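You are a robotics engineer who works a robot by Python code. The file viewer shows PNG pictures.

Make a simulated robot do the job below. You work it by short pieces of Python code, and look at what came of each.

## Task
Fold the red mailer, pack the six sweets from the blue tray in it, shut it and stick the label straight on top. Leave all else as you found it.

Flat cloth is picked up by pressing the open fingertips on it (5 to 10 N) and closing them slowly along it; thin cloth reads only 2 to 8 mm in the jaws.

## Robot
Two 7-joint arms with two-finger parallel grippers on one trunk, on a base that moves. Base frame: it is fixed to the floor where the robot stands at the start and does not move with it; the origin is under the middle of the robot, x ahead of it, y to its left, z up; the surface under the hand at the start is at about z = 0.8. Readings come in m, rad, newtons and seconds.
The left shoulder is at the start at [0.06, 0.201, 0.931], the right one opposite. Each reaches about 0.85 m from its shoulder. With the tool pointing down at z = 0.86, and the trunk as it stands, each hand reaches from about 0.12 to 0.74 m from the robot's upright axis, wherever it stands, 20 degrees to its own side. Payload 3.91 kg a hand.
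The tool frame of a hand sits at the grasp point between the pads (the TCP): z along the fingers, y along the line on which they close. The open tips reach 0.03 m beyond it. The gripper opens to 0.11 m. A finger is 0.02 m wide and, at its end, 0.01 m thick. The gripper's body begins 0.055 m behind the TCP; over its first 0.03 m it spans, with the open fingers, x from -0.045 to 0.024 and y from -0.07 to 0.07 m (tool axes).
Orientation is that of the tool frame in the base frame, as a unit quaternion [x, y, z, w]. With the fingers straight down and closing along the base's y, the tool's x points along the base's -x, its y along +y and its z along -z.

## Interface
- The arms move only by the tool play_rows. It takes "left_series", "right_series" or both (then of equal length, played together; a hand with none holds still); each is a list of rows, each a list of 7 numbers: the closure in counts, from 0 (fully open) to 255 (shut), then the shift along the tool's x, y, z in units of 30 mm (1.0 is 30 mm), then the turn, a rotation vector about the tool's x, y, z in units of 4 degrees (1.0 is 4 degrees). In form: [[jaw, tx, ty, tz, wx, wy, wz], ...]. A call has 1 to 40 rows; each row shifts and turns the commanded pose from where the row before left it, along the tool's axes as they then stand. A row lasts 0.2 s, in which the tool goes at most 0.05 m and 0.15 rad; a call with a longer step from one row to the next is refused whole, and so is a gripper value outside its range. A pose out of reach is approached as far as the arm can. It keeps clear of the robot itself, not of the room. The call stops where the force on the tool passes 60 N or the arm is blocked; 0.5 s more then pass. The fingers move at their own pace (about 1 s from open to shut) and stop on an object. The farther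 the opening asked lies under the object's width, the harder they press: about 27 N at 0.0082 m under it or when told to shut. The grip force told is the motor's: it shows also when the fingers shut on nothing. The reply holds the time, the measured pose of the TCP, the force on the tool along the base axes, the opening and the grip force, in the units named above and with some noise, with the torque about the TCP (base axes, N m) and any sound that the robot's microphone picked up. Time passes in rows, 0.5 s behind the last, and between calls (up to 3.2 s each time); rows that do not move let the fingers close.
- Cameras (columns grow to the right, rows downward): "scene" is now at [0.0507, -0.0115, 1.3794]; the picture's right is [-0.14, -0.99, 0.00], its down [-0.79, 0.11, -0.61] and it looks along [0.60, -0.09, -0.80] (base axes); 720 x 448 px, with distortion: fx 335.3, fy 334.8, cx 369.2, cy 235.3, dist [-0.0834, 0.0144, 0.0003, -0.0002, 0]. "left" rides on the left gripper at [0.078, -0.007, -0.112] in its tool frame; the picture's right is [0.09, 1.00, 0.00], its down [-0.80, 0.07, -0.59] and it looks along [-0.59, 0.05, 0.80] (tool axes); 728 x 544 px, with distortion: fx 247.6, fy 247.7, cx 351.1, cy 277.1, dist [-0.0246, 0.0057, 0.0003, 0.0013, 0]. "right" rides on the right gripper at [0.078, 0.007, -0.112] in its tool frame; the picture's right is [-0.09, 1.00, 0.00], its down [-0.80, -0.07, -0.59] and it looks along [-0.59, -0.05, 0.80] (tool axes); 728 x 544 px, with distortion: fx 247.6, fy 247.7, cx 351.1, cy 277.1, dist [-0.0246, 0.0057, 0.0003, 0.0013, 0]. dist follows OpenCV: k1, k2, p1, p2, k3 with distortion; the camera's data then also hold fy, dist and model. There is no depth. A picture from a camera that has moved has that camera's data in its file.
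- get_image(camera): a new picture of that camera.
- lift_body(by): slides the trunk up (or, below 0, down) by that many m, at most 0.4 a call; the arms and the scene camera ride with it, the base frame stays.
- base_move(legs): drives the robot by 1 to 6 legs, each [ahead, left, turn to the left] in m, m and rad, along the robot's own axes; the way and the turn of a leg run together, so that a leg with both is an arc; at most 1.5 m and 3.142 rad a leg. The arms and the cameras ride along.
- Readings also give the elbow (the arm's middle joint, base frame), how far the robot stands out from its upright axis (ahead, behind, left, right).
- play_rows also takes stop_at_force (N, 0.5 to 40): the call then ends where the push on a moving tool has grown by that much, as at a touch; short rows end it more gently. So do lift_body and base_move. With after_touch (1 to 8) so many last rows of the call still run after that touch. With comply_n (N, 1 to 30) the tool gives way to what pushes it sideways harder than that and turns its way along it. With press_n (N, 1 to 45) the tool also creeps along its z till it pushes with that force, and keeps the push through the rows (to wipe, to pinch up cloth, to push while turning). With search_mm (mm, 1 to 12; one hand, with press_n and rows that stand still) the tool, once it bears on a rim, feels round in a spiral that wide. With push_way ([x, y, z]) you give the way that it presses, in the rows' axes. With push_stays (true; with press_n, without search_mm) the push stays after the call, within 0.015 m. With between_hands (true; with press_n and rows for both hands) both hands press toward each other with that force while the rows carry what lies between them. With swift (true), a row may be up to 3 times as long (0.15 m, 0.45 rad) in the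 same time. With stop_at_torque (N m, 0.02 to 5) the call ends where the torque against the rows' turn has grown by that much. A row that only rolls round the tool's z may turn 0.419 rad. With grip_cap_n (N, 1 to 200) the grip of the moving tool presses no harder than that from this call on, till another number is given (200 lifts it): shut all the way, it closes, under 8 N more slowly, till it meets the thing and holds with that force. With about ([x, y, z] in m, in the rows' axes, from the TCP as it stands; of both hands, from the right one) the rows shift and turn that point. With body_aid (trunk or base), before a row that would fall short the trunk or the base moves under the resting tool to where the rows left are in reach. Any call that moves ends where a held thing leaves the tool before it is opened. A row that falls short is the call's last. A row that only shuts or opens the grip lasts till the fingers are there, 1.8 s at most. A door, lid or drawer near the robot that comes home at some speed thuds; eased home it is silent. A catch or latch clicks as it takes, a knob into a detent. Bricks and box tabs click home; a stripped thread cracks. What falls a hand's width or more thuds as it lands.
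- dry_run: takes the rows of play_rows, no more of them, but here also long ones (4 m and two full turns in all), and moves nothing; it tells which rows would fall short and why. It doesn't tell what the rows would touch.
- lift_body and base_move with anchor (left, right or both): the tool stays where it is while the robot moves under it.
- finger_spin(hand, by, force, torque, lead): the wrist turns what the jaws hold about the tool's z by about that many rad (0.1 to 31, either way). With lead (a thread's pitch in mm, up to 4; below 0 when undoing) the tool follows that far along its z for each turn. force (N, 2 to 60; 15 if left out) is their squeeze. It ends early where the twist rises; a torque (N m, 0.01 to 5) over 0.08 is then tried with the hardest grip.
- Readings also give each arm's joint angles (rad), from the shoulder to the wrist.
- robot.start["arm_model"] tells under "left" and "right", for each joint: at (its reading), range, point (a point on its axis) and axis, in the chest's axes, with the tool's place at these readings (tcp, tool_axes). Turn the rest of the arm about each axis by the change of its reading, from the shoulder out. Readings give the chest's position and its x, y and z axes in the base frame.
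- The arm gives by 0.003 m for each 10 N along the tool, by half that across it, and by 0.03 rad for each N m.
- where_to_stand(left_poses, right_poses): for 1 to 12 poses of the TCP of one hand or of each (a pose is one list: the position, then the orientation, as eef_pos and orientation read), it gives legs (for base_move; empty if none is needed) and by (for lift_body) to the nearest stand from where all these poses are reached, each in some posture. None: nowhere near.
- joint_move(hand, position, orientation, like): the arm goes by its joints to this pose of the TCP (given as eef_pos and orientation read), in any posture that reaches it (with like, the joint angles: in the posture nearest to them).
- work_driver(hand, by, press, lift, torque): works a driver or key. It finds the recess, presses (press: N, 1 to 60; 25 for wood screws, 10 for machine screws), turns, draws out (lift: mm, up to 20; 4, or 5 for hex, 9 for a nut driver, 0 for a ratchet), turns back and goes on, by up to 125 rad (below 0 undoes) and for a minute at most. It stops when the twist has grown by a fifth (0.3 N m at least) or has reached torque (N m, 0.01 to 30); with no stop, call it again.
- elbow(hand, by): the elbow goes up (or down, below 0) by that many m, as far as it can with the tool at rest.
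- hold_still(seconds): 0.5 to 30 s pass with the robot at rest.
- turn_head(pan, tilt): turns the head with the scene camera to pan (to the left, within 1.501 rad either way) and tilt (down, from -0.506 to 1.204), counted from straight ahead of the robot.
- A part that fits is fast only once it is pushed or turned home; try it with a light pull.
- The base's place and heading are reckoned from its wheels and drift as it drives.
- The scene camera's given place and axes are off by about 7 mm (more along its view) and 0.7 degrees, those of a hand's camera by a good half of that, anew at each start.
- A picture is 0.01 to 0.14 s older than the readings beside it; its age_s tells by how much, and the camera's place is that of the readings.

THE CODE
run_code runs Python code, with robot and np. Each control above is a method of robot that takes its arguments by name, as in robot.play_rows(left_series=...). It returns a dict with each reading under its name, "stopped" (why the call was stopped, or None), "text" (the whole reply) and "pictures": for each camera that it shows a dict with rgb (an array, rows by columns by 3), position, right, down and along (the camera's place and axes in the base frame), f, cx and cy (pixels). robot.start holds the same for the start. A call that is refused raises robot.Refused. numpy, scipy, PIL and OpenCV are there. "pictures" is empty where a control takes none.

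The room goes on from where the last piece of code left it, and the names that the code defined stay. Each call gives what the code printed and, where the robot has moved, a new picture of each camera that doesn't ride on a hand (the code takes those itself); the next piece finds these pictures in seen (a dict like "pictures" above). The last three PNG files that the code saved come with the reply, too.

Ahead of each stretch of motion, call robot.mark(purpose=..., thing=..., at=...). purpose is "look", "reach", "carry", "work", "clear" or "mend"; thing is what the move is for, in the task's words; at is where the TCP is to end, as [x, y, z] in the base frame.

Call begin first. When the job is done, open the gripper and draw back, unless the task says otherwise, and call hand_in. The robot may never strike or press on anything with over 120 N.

Request:
begin()

```text
The code runs in /workdir/runs/start0.
t: 0.0
left_eef_pos: [0.4272, 0.1271, 1.0216]
left_orientation: [0.0, 1.0, 0.0, 0.001]
left_contact_force: [-0.4, 0.2, 0.9]
left_wrist_torque: [-0.01, -0.04, 0.01]
left_finger_gap: 0.11
left_grip_force: 0.1
left_joint angles: [-0.461, 0.297, -0.031, 1.499, -0.309, 1.499, 0.476]
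left_elbow: [0.1491, 0.2726, 1.2511]
right_eef_pos: [0.3969, -0.206, 0.9542]
right_orientation: [0.0, 1.0, 0.0, -0.001]
right_contact_force: [0.6, 0.8, 0.0]
right_wrist_torque: [0.0, 0.02, 0.03]
right_finger_gap: 0.1099
right_grip_force: 0.2
right_joint angles: [-0.154, 0.161, 0.079, 1.798, -0.368, 1.286, 0.353]
right_elbow: [0.1105, -0.3108, 1.2471]
trunk travel left (down, up): [-0.375, 0.215]
robot x, y, heading: [-0.0003, -0.0024, -0.004]
stands out: [0.477, 0.287, 0.343, 0.378]
chest position: [0.0008, 0.0003, 0.9311]
chest axes: [[1.0, 0.0, -0.0015], [0.0, 1.0, 0.0002], [0.0015, -0.0002, 1.0]]
head pan, tilt: [-0.141, 0.92]
at 0 s; pictures: scene
```

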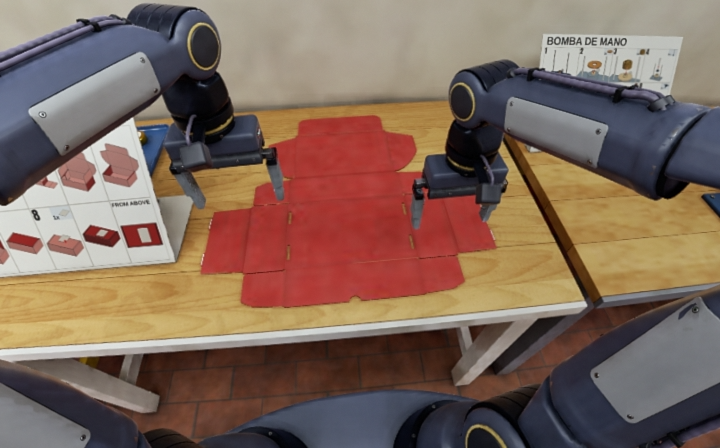

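```python
from PIL import Image
import cv2, json
print(robot.start.keys())
print(robot.start['arm_model'])
def save(p,name,scale=1):
    im=Image.fromarray(p['rgb'])
    if scale!=1: im=im.resize((int(im.width*scale),int(im.height*scale)),Image.LANCZOS)
    im.save(name)
P={}
for c in ['scene','left','right']:
    r=robot.get_image(camera=c)
    print(r.keys(), r['text'])
    P[c]=r['pictures'][c]
    print({k:v for k,v in P[c].items() if k!='rgb'})
save(P['scene'],'s.png',2);save(P['left'],'l.png',2);save(P['right'],'r.png',2)
```

```text
dict_keys(['stopped', 'text', 't', 'left_eef_pos', 'left_orientation', 'left_contact_force', 'left_wrist_torque', 'left_finger_gap', 'left_grip_force', 'left_joint angles', 'left_elbow', 'right_eef_pos', 'right_orientation', 'right_contact_force', 'right_wrist_torque', 'right_finger_gap', 'right_grip_force', 'right_joint angles', 'right_elbow', 'trunk travel left (down, up)', 'robot x, y, heading', 'stands out', 'chest position', 'chest axes', 'head pan, tilt', 'pictures', 'arm_model'])
{'left': {'at': [-0.46164, 0.29706, -0.03194, 1.49906, -0.30823, 1.49871, 0.4756], 'range': [[-2.25147, 2.25147], [-1.46608, 2.05949], [-2.56563, 2.56563], [0.03491, 2.6529], [-2.86234, 2.86234], [-2.00713, 2.00713], [-3.00197, 3.00197]], 'point': [[0.0588, 0.1464, -0.1509], [0.0586, 0.2016, 0.0003], [0.0851, 0.2224, 0.0959], [0.1467, 0.2711, 0.3191], [0.2353, 0.2254, 0.3122], [0.4233, 0.1284, 0.2975], [0.4235, 0.1283, 0.2275]], 'axis': [[-0.0014, 0.3431, 0.9393], [0.4459, 0.841, -0.3065], [-0.2607, -0.2056, -0.9433], [0.4183, 0.8565, -0.3023], [-0.8866, 0.4574, 0.0693], [0.4586, 0.8887, 0.0004], [-0.0025, 0.0009, 1.0]], 'slides': [False, False, False, False, False, False, False], 'tcp': [0.4239, 0.1282, 0.0925], 'tool_axes': [[-1.0, 0.0007, -0.0025],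 [0.0007, 1.0, -0.0009], [0.0025, -0.0009, -1.0]]}, 'right': {'at': [-0.15307, 0.15987, 0.07802, 1.79769, -0.36826, 1.28648, 0.35325], 'range': [[-2.25147, 2.25147], [-1.46608, 2.05949], [-2.56563, 2.56563], [0.03491, 2.6529], [-2.86234, 2.86234], [-2.00713, 2.00713], [-3.00197, 3.00197]], 'point': [[0.0588, -0.1461, -0.1508], [0.0586, -0.2012, 0.0004], [0.0744, -0.2332, 0.0953], [0.1113, -0.3079, 0.3167], [0.2013, -0.2748, 0.2889], [0.3925, -0.2043, 0.2298], [0.3927, -0.2044, 0.1598]], 'axis': [[0.0014, 0.3427, -0.9395], [-0.1529, 0.9285, 0.3385], [0.1559, -0.3156, 0.936], [-0.2286, 0.9104, 0.345], [0.9013, 0.3319, -0.2785], [-0.3457, 0.9383, -0.0008], [0.0021, -0.0001, -1.0]], 'slides': [False, False, False, False, False, False, False], 'tcp': [0.3929, -0.2044, 0.0248], 'tool_axes': [[-1.0, 0.0002, -0.0021], [0.0002, 1.0, -0.0001], [0.0021, -0.0001, -1.0]]}}
dict_keys(['stopped', 'text', 'taken', 'pictures']) taken
{'position': array([ 0.0507, -0.0115,  1.3794]), 'right': array([-0.1406, -0.9901,  0.    ]), 'down': array([-0.7881,  0.1119, -0.6053]), 'along': array([ 0.5993, -0.0851, -0.796 ]), 'f': 335.3, 'cx': 369.2, 'cy': 235.3, 'fy': 334.8, 'dist': array([-0.0834,  0.0144,  0.0003, -0.0002,  0.    ]), 'model': 'radial', 'age_s': 0.096}
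dict_keys(['stopped', 'text', 'taken', 'pictures']) taken
{'position': array([0.3477, 0.122 , 1.1326]), 'right': array([-8.780e-02,  9.962e-01, -9.000e-04]), 'down': array([0.8016, 0.0712, 0.5936]), 'along': array([ 0.5914,  0.0514, -0.8047]), 'f': 247.6, 'cx': 351.1, 'cy': 277.1, 'fy': 247.7, 'dist': array([-0.0246,  0.0057,  0.0003,  0.0013,  0.    ]), 'model': 'radial', 'age_s': 0.113}
dict_keys(['stopped', 'text', 'taken', 'pictures']) taken
{'position': array([ 0.3176, -0.1986,  1.0653]), 'right': array([0.0884, 0.9961, 0.0014]), 'down': array([ 0.8007, -0.0719,  0.5948]), 'along': array([ 0.5926, -0.0515, -0.8038]), 'f': 247.6, 'cx': 351.1, 'cy': 277.1, 'fy': 247.7, 'dist': array([-0.0246,  0.0057,  0.0003,  0.0013,  0.    ]), 'model': 'radial', 'age_s': 0.099}
at 0 s; pictures: s.png, l.png, r.png
```

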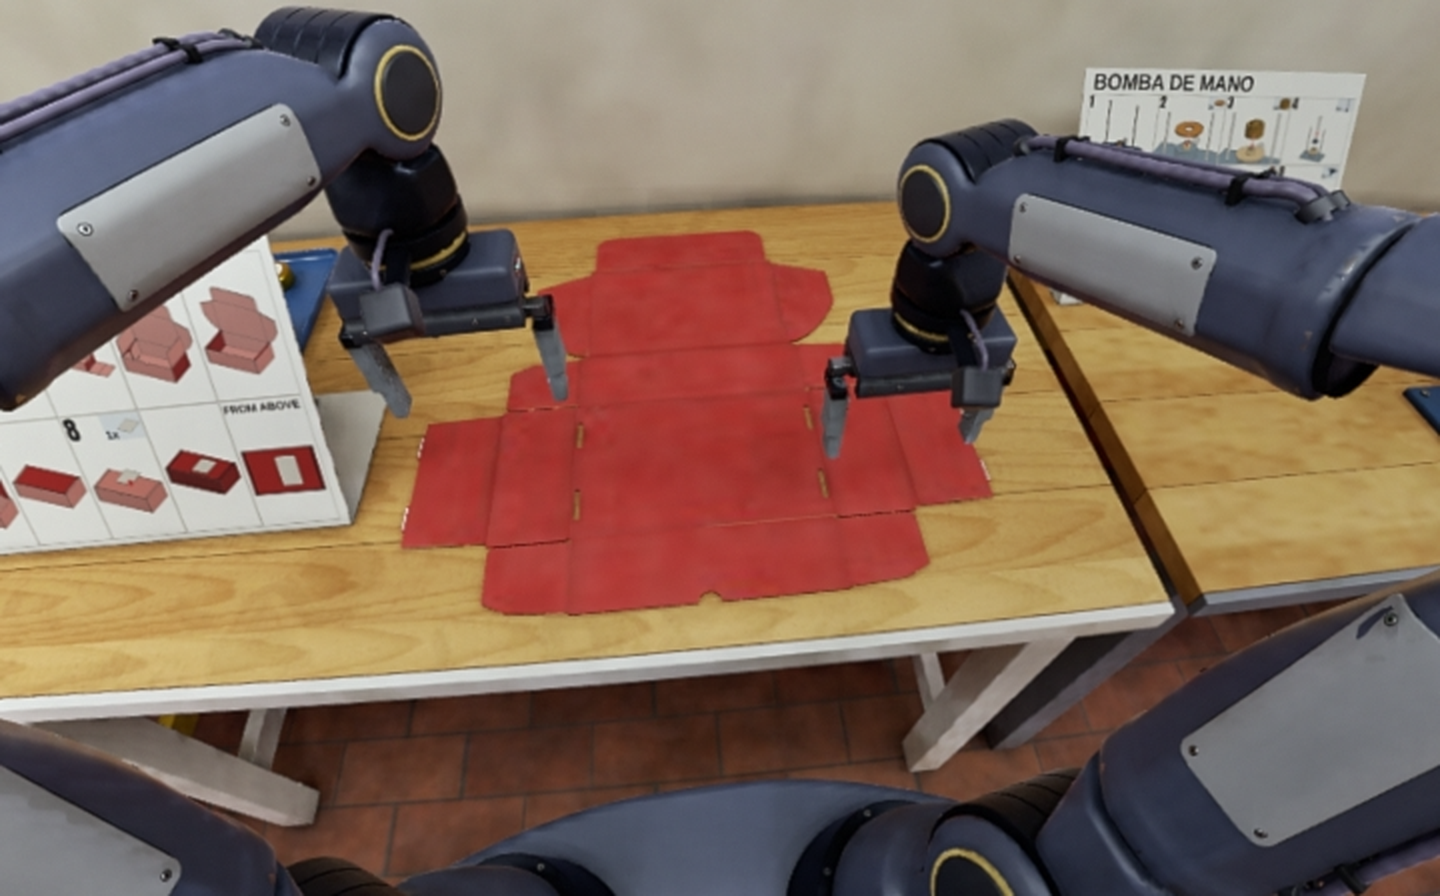

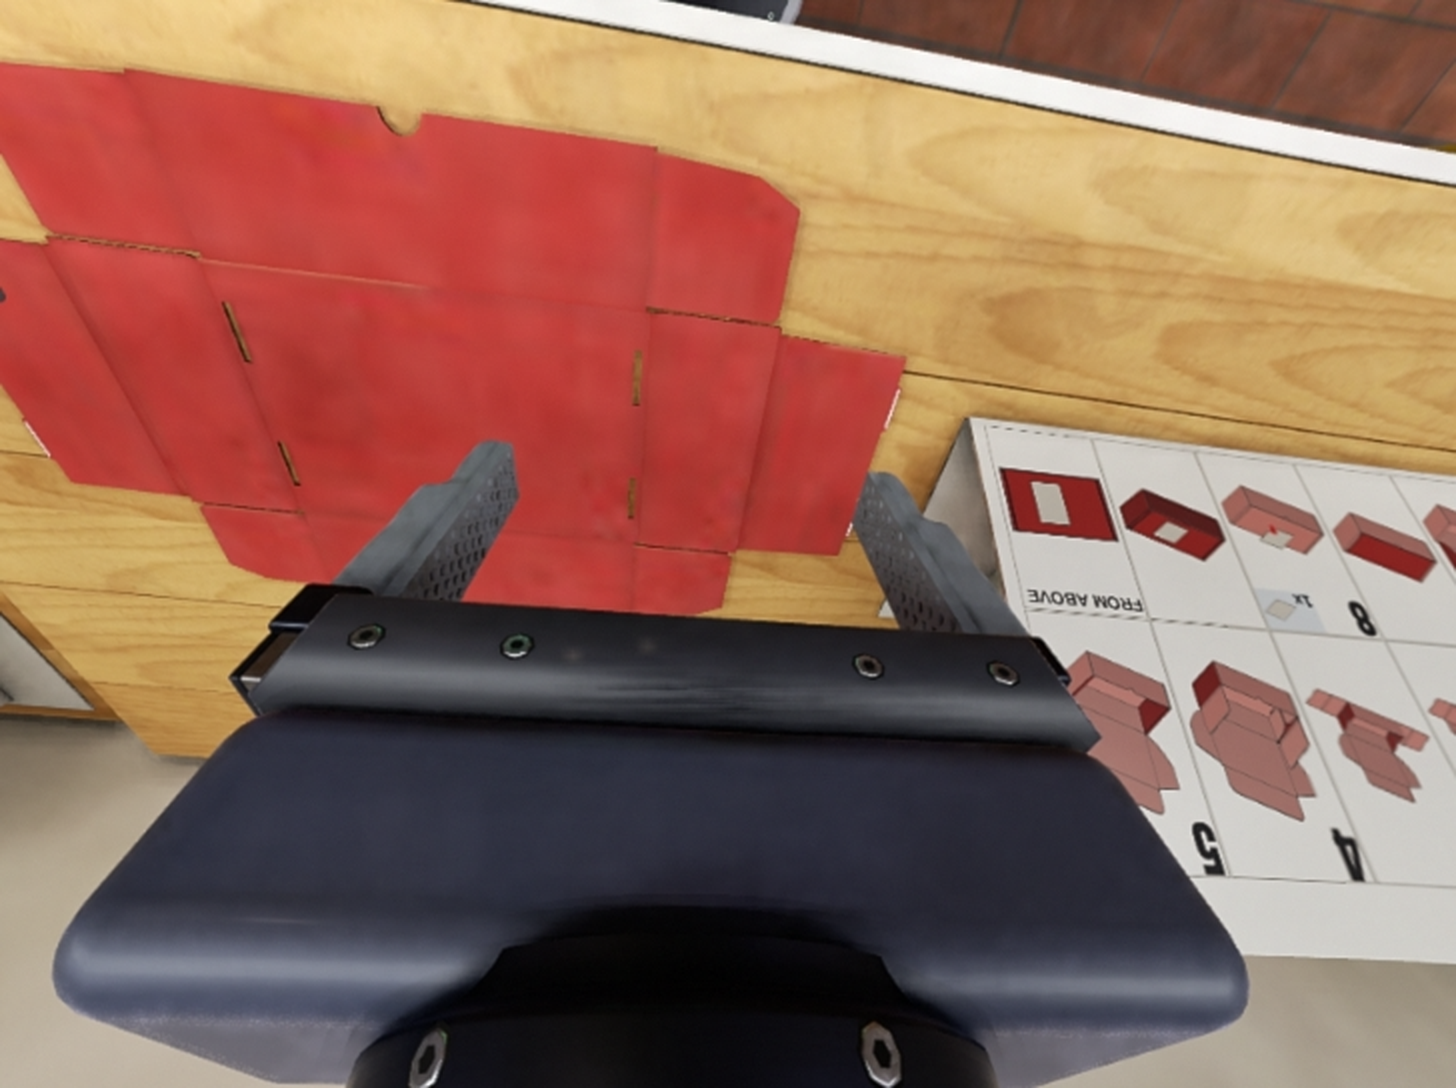

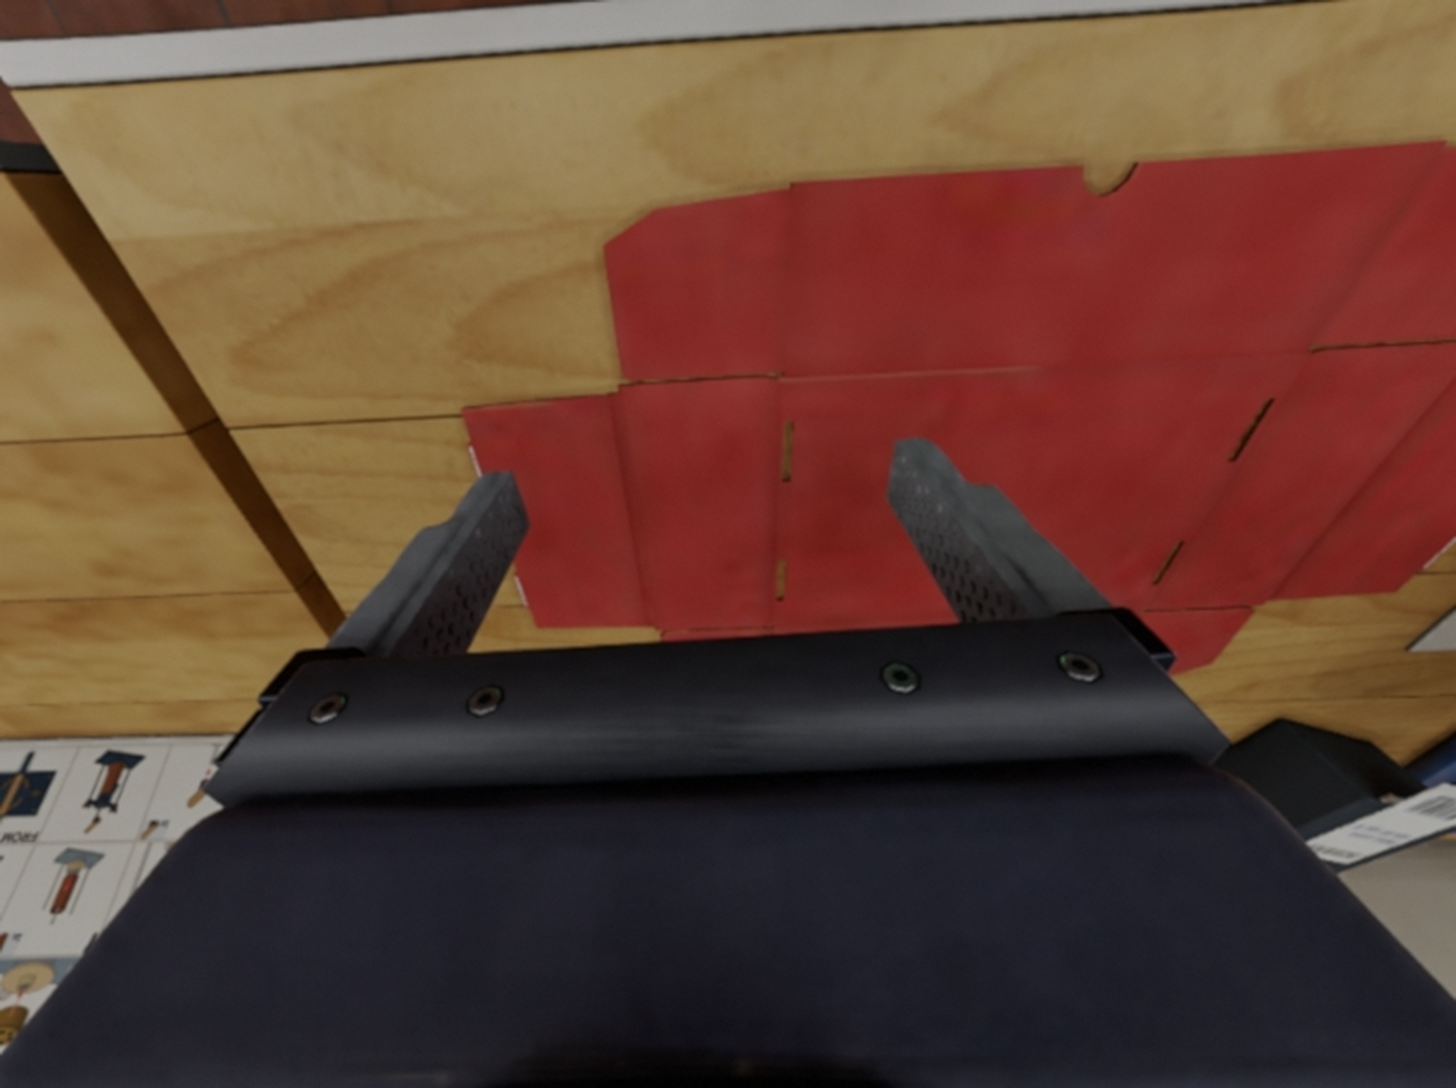

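```python
from scipy.spatial.transform import Rotation as Rot
def camK(p):
    return np.array([[p['f'],0,p['cx']],[0,p.get('fy',p['f']),p['cy']],[0,0,1.]]), np.array(p.get('dist',np.zeros(5)),float)
def camR(p):
    R=np.stack([p['right'],p['down'],p['along']]).astype(float)
    u,s,vt=np.linalg.svd(R); return u@vt
def proj(p,X):
    X=np.atleast_2d(np.array(X,float)); K,d=camK(p)
    Y=(X-p['position'])@camR(p).T
    x=Y[:,0]/Y[:,2];y=Y[:,1]/Y[:,2]; r2=x*x+y*y
    k=1+d[0]*r2+d[1]*r2**2+d[4]*r2**3
    xd=x*k+2*d[2]*x*y+d[3]*(r2+2*x*x); yd=y*k+d[2]*(r2+2*y*y)+2*d[3]*x*y
    uv=np.stack([K[0,0]*xd+K[0,2],K[1,1]*yd+K[1,2]],1)
    uv[(Y[:,2]<=0.005)|(r2>6)]=-1e4
    return uv
def ray(p,u,v):
    K,d=camK(p)
    n=cv2.undistortPointsIter(np.array([[[u,v]]],float),K,d,None,None,(cv2.TERM_CRITERIA_COUNT|cv2.TERM_CRITERIA_EPS,50,1e-9))[0,0]
    r=camR(p).T@np.array([n[0],n[1],1.]); return r/np.linalg.norm(r)
def onz(p,u,v,z=0.8):
    r=ray(p,u,v); return p['position']+r*(z-p['position'][2])/r[2]
def tri(*obs):
    A=np.zeros((3,3));b=np.zeros(3)
    for p,u,v in obs:
        r=ray(p,u,v);M=np.eye(3)-np.outer(r,r);A+=M;b+=M@p['position']
    X=np.linalg.solve(A,b)
    return X,[np.round(proj(p,X)[0]-[u,v],1) for p,u,v in obs]
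def ortho(p,x0,x1,y0,y1,z=0.8,res=0.0005,grid=0.05):
    xs=np.arange(x1,x0,-res); ys=np.arange(y1,y0,-res)
    XX,YY=np.meshgrid(xs,ys,indexing='ij')
    uv=proj(p,np.stack([XX.ravel(),YY.ravel(),np.full(XX.size,z)],1)).astype(np.float32).reshape(len(xs),len(ys),2)
    im=cv2.remap(p['rgb'],uv[...,0],uv[...,1],cv2.INTER_CUBIC).copy()
    if grid:
        for x in np.arange(np.ceil(x0/grid)*grid,x1,grid):
            r=int(round((x1-x)/res)); 
            im[max(r,0):r+1,::6]=(0,255,255); cv2.putText(im,'%.2f'%x,(2,r-2),0,0.45,(0,0,255),1)
        for y in np.arange(np.ceil(y0/grid)*grid,y1,grid):
            c=int(round((y1-y)/res)); im[::6,max(c,0):c+1]=(0,255,255); cv2.putText(im,'%.2f'%y,(c+2,12),0,0.45,(0,0,255),1)
    return im
def crop(p,u0,v0,u1,v1,s=4,name='c.png',rot=False):
    im=Image.fromarray(p['rgb'][v0:v1,u0:u1]).resize(((u1-u0)*s,(v1-v0)*s),Image.LANCZOS)
    if rot: im=im.rotate(180)
    im.save(name)
P0=dict(P)
for c in P:
    Image.fromarray(ortho(P[c],0.2,0.85,-0.42,0.35,res=0.0006)).save('o_%s.png'%c)
```

```text
at 0 s; pictures: o_scene.png, o_left.png, o_right.png
```

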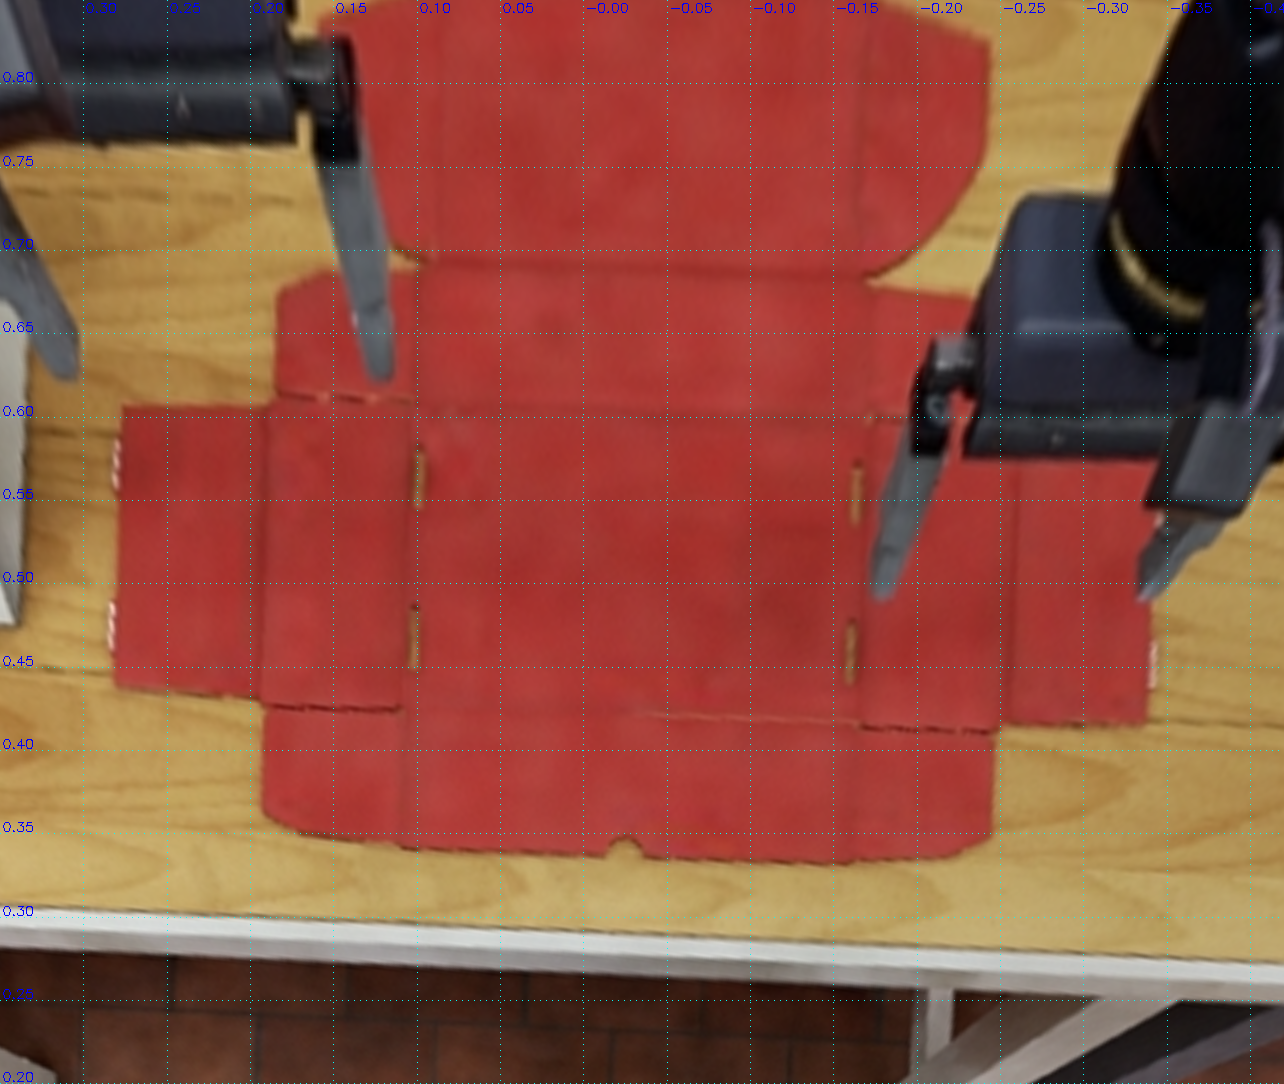

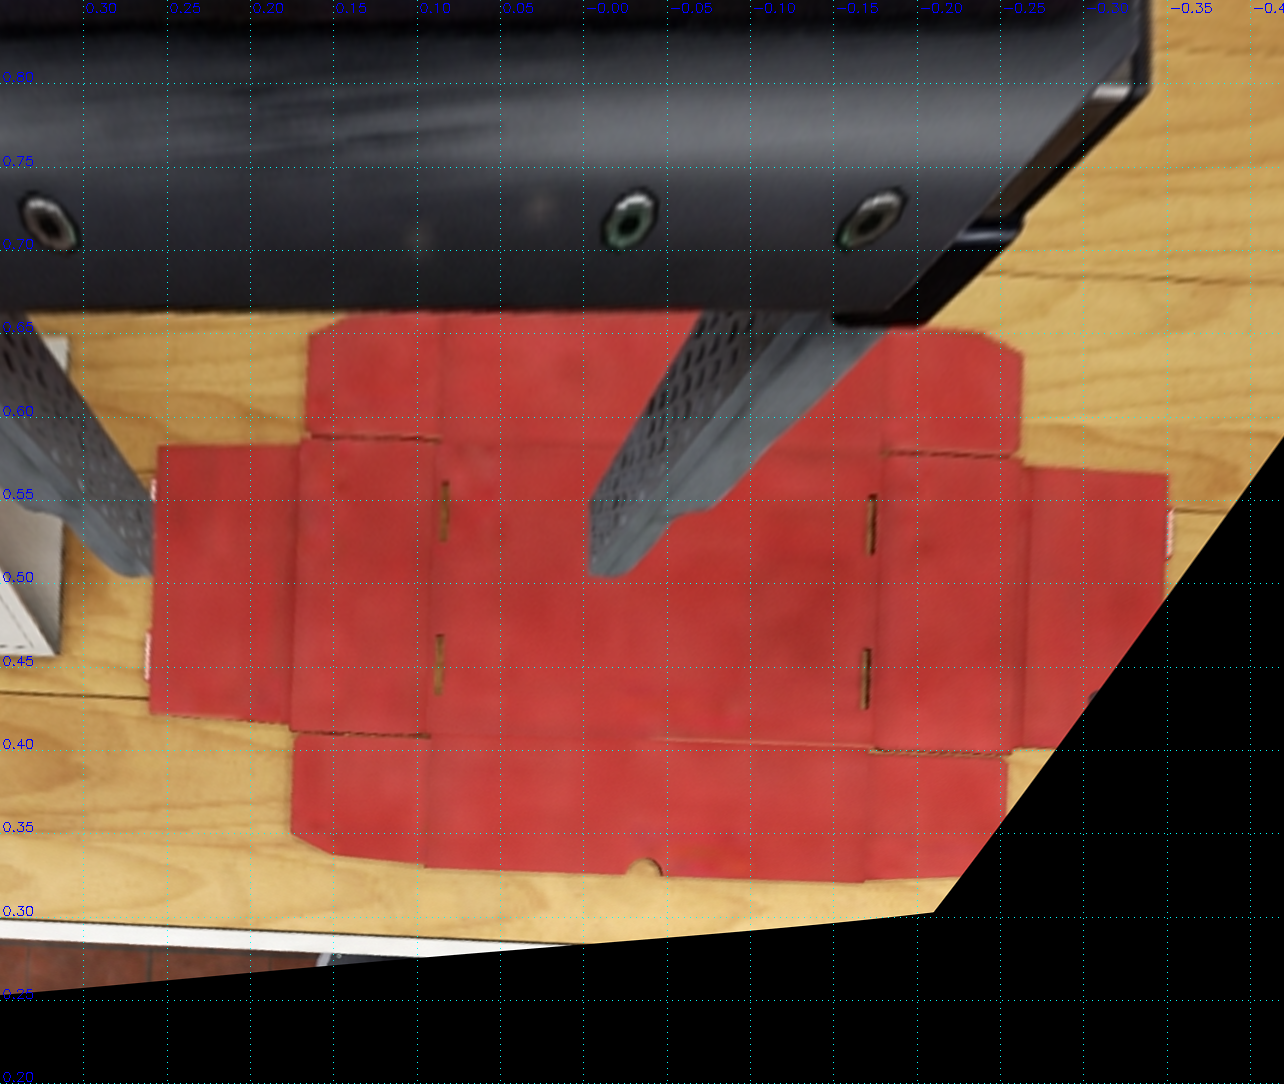

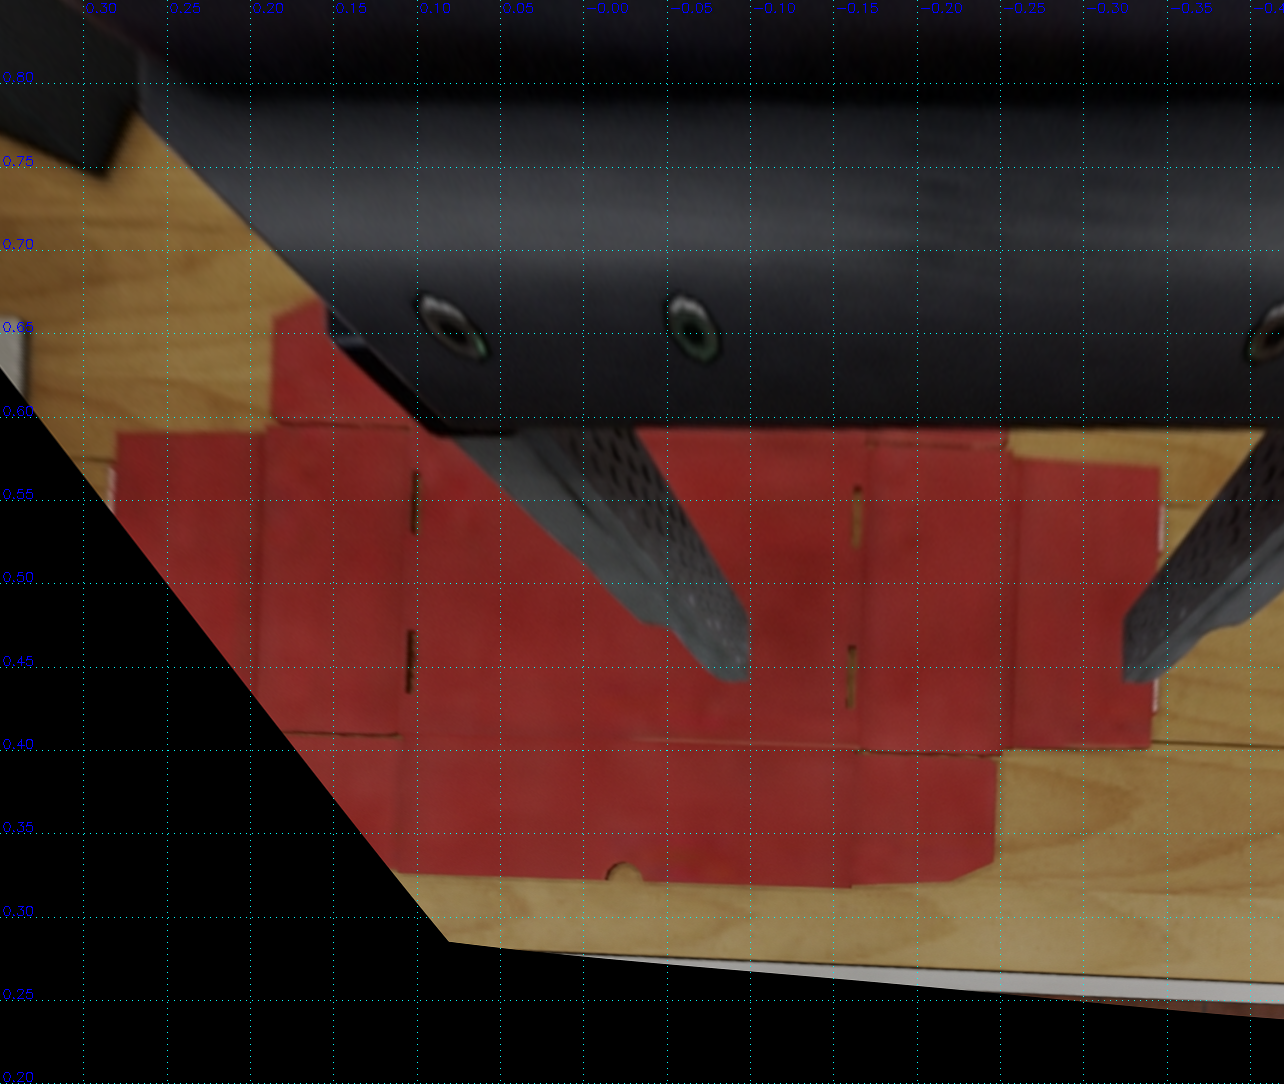

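```python
crop(P['left'],470,195,728,500,5,'c1.png',rot=True)
robot.mark(purpose='look',thing='instruction card, blue tray and label',at=[0.4272,0.1271,1.0216])
r=robot.turn_head(pan=0.5,tilt=0.8)
print(r['text'])
p=robot.get_image(camera='scene')['pictures']['scene']; P1=p
save(p,'s.png',2)
```

```text
t: 1.4
left_eef_pos: [0.4273, 0.1271, 1.0214]
left_orientation: [0.0, 1.0, 0.0, 0.0]
left_contact_force: [0.4, 0.6, -0.1]
left_wrist_torque: [-0.01, -0.03, 0.0]
left_finger_gap: 0.11
left_grip_force: 0.1
left_joint angles: [-0.461, 0.298, -0.031, 1.499, -0.307, 1.499, 0.475]
left_elbow: [0.1491, 0.2726, 1.2511]
right_eef_pos: [0.3969, -0.2061, 0.9546]
right_orientation: [0.0, 1.0, 0.0, -0.002]
right_contact_force: [-0.7, 0.4, -0.2]
right_wrist_torque: [0.02, 0.0, -0.01]
right_finger_gap: 0.1099
right_grip_force: 0.1
right_joint angles: [-0.154, 0.161, 0.079, 1.796, -0.368, 1.288, 0.353]
right_elbow: [0.1105, -0.3108, 1.2471]
trunk travel left (down, up): [-0.375, 0.215]
robot x, y, heading: [-0.0003, -0.0024, -0.004]
stands out: [0.478, 0.287, 0.343, 0.378]
chest position: [0.0008, 0.0003, 0.9311]
chest axes: [[1.0, 0.0, -0.0015], [0.0, 1.0, 0.0002], [0.0015, -0.0002, 1.0]]
head pan, tilt: [0.499, 0.799]
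at 1 s; pictures: scene, c1.png, s.png
```

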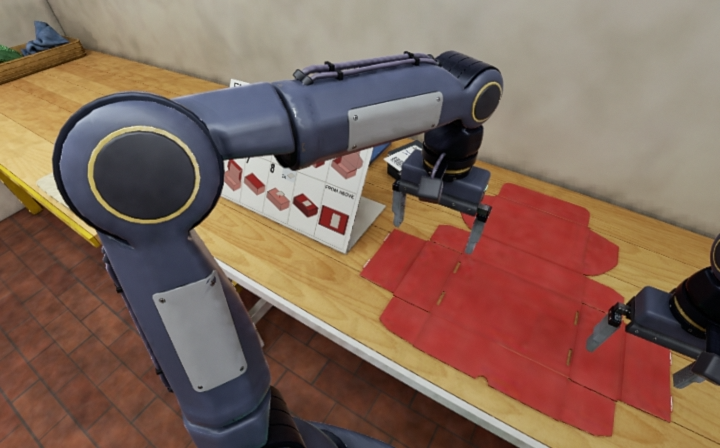

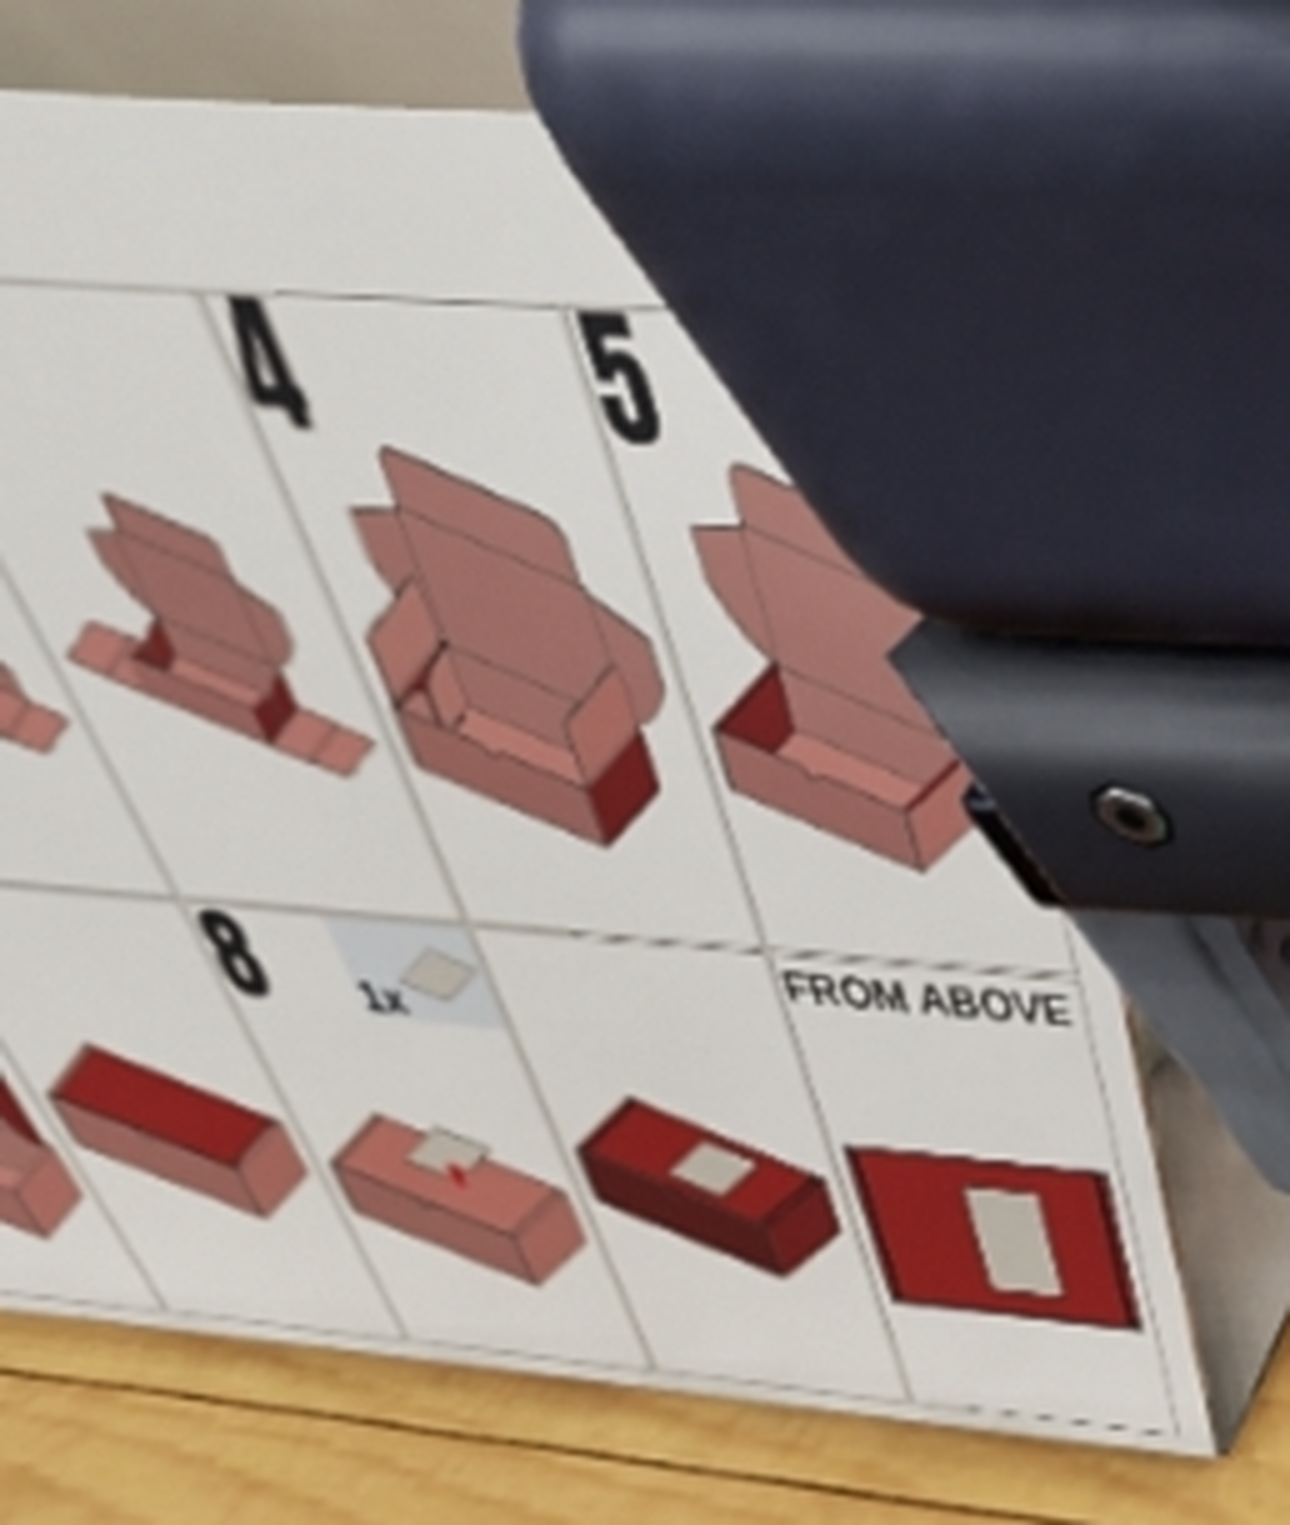

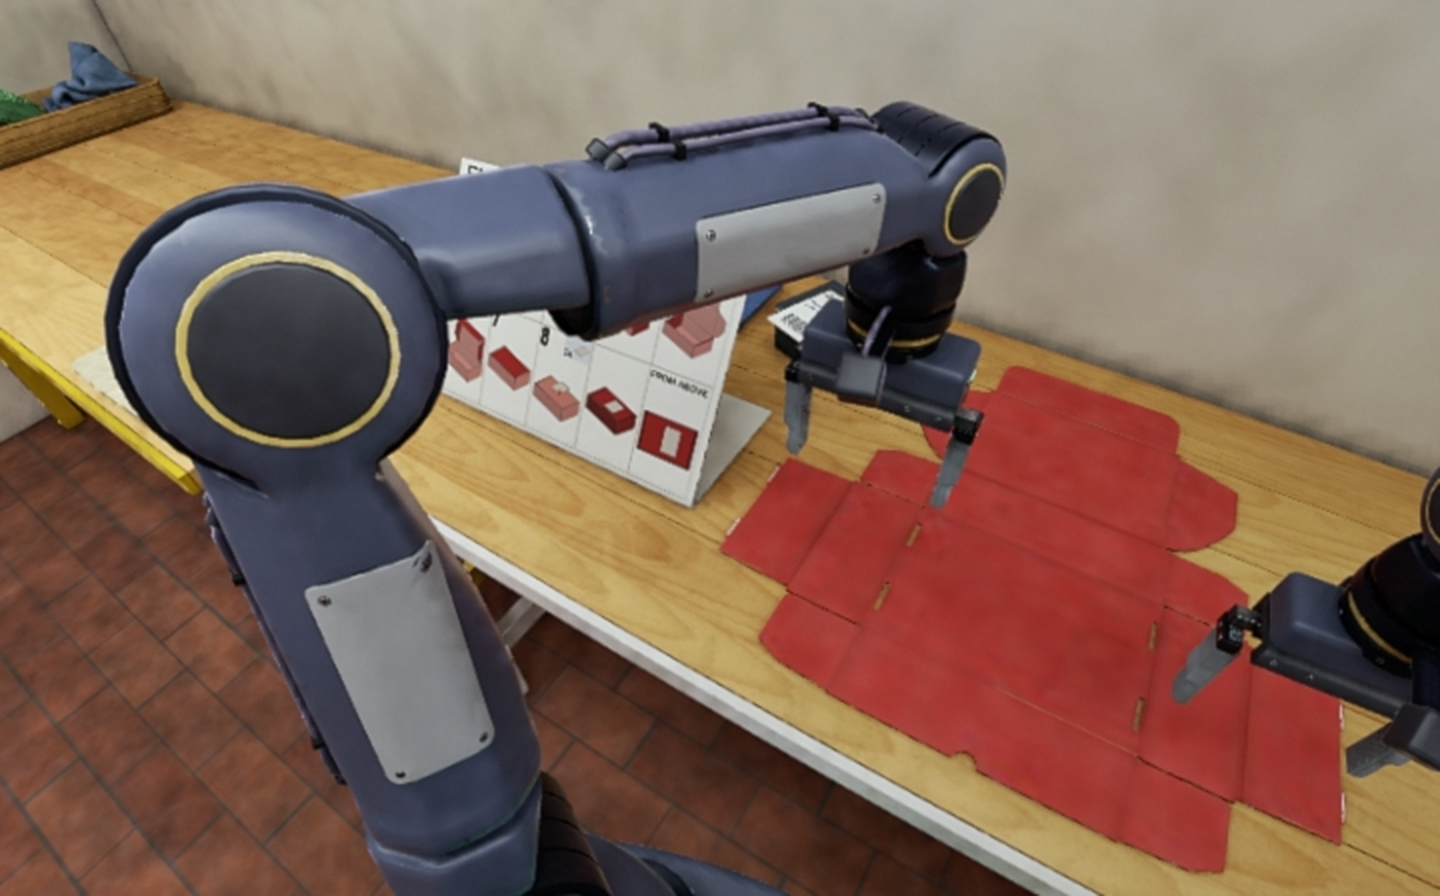

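```python
def avg(c,n=6):
    ps=[robot.get_image(camera=c)['pictures'][c] for i in range(n)]
    p=dict(ps[-1]); p['rgb']=np.mean([q['rgb'].astype(float) for q in ps],0).round().astype(np.uint8); return p
PL=avg('left');PR=avg('right');PS=avg('scene')
crop(PR,215,70,455,330,5,'c1.png')
crop(PL,290,55,480,320,5,'c2.png')
crop(PS,340,160,700,448,4,'c3.png')
```

```text
at 1 s; pictures: c1.png, c2.png, c3.png
```

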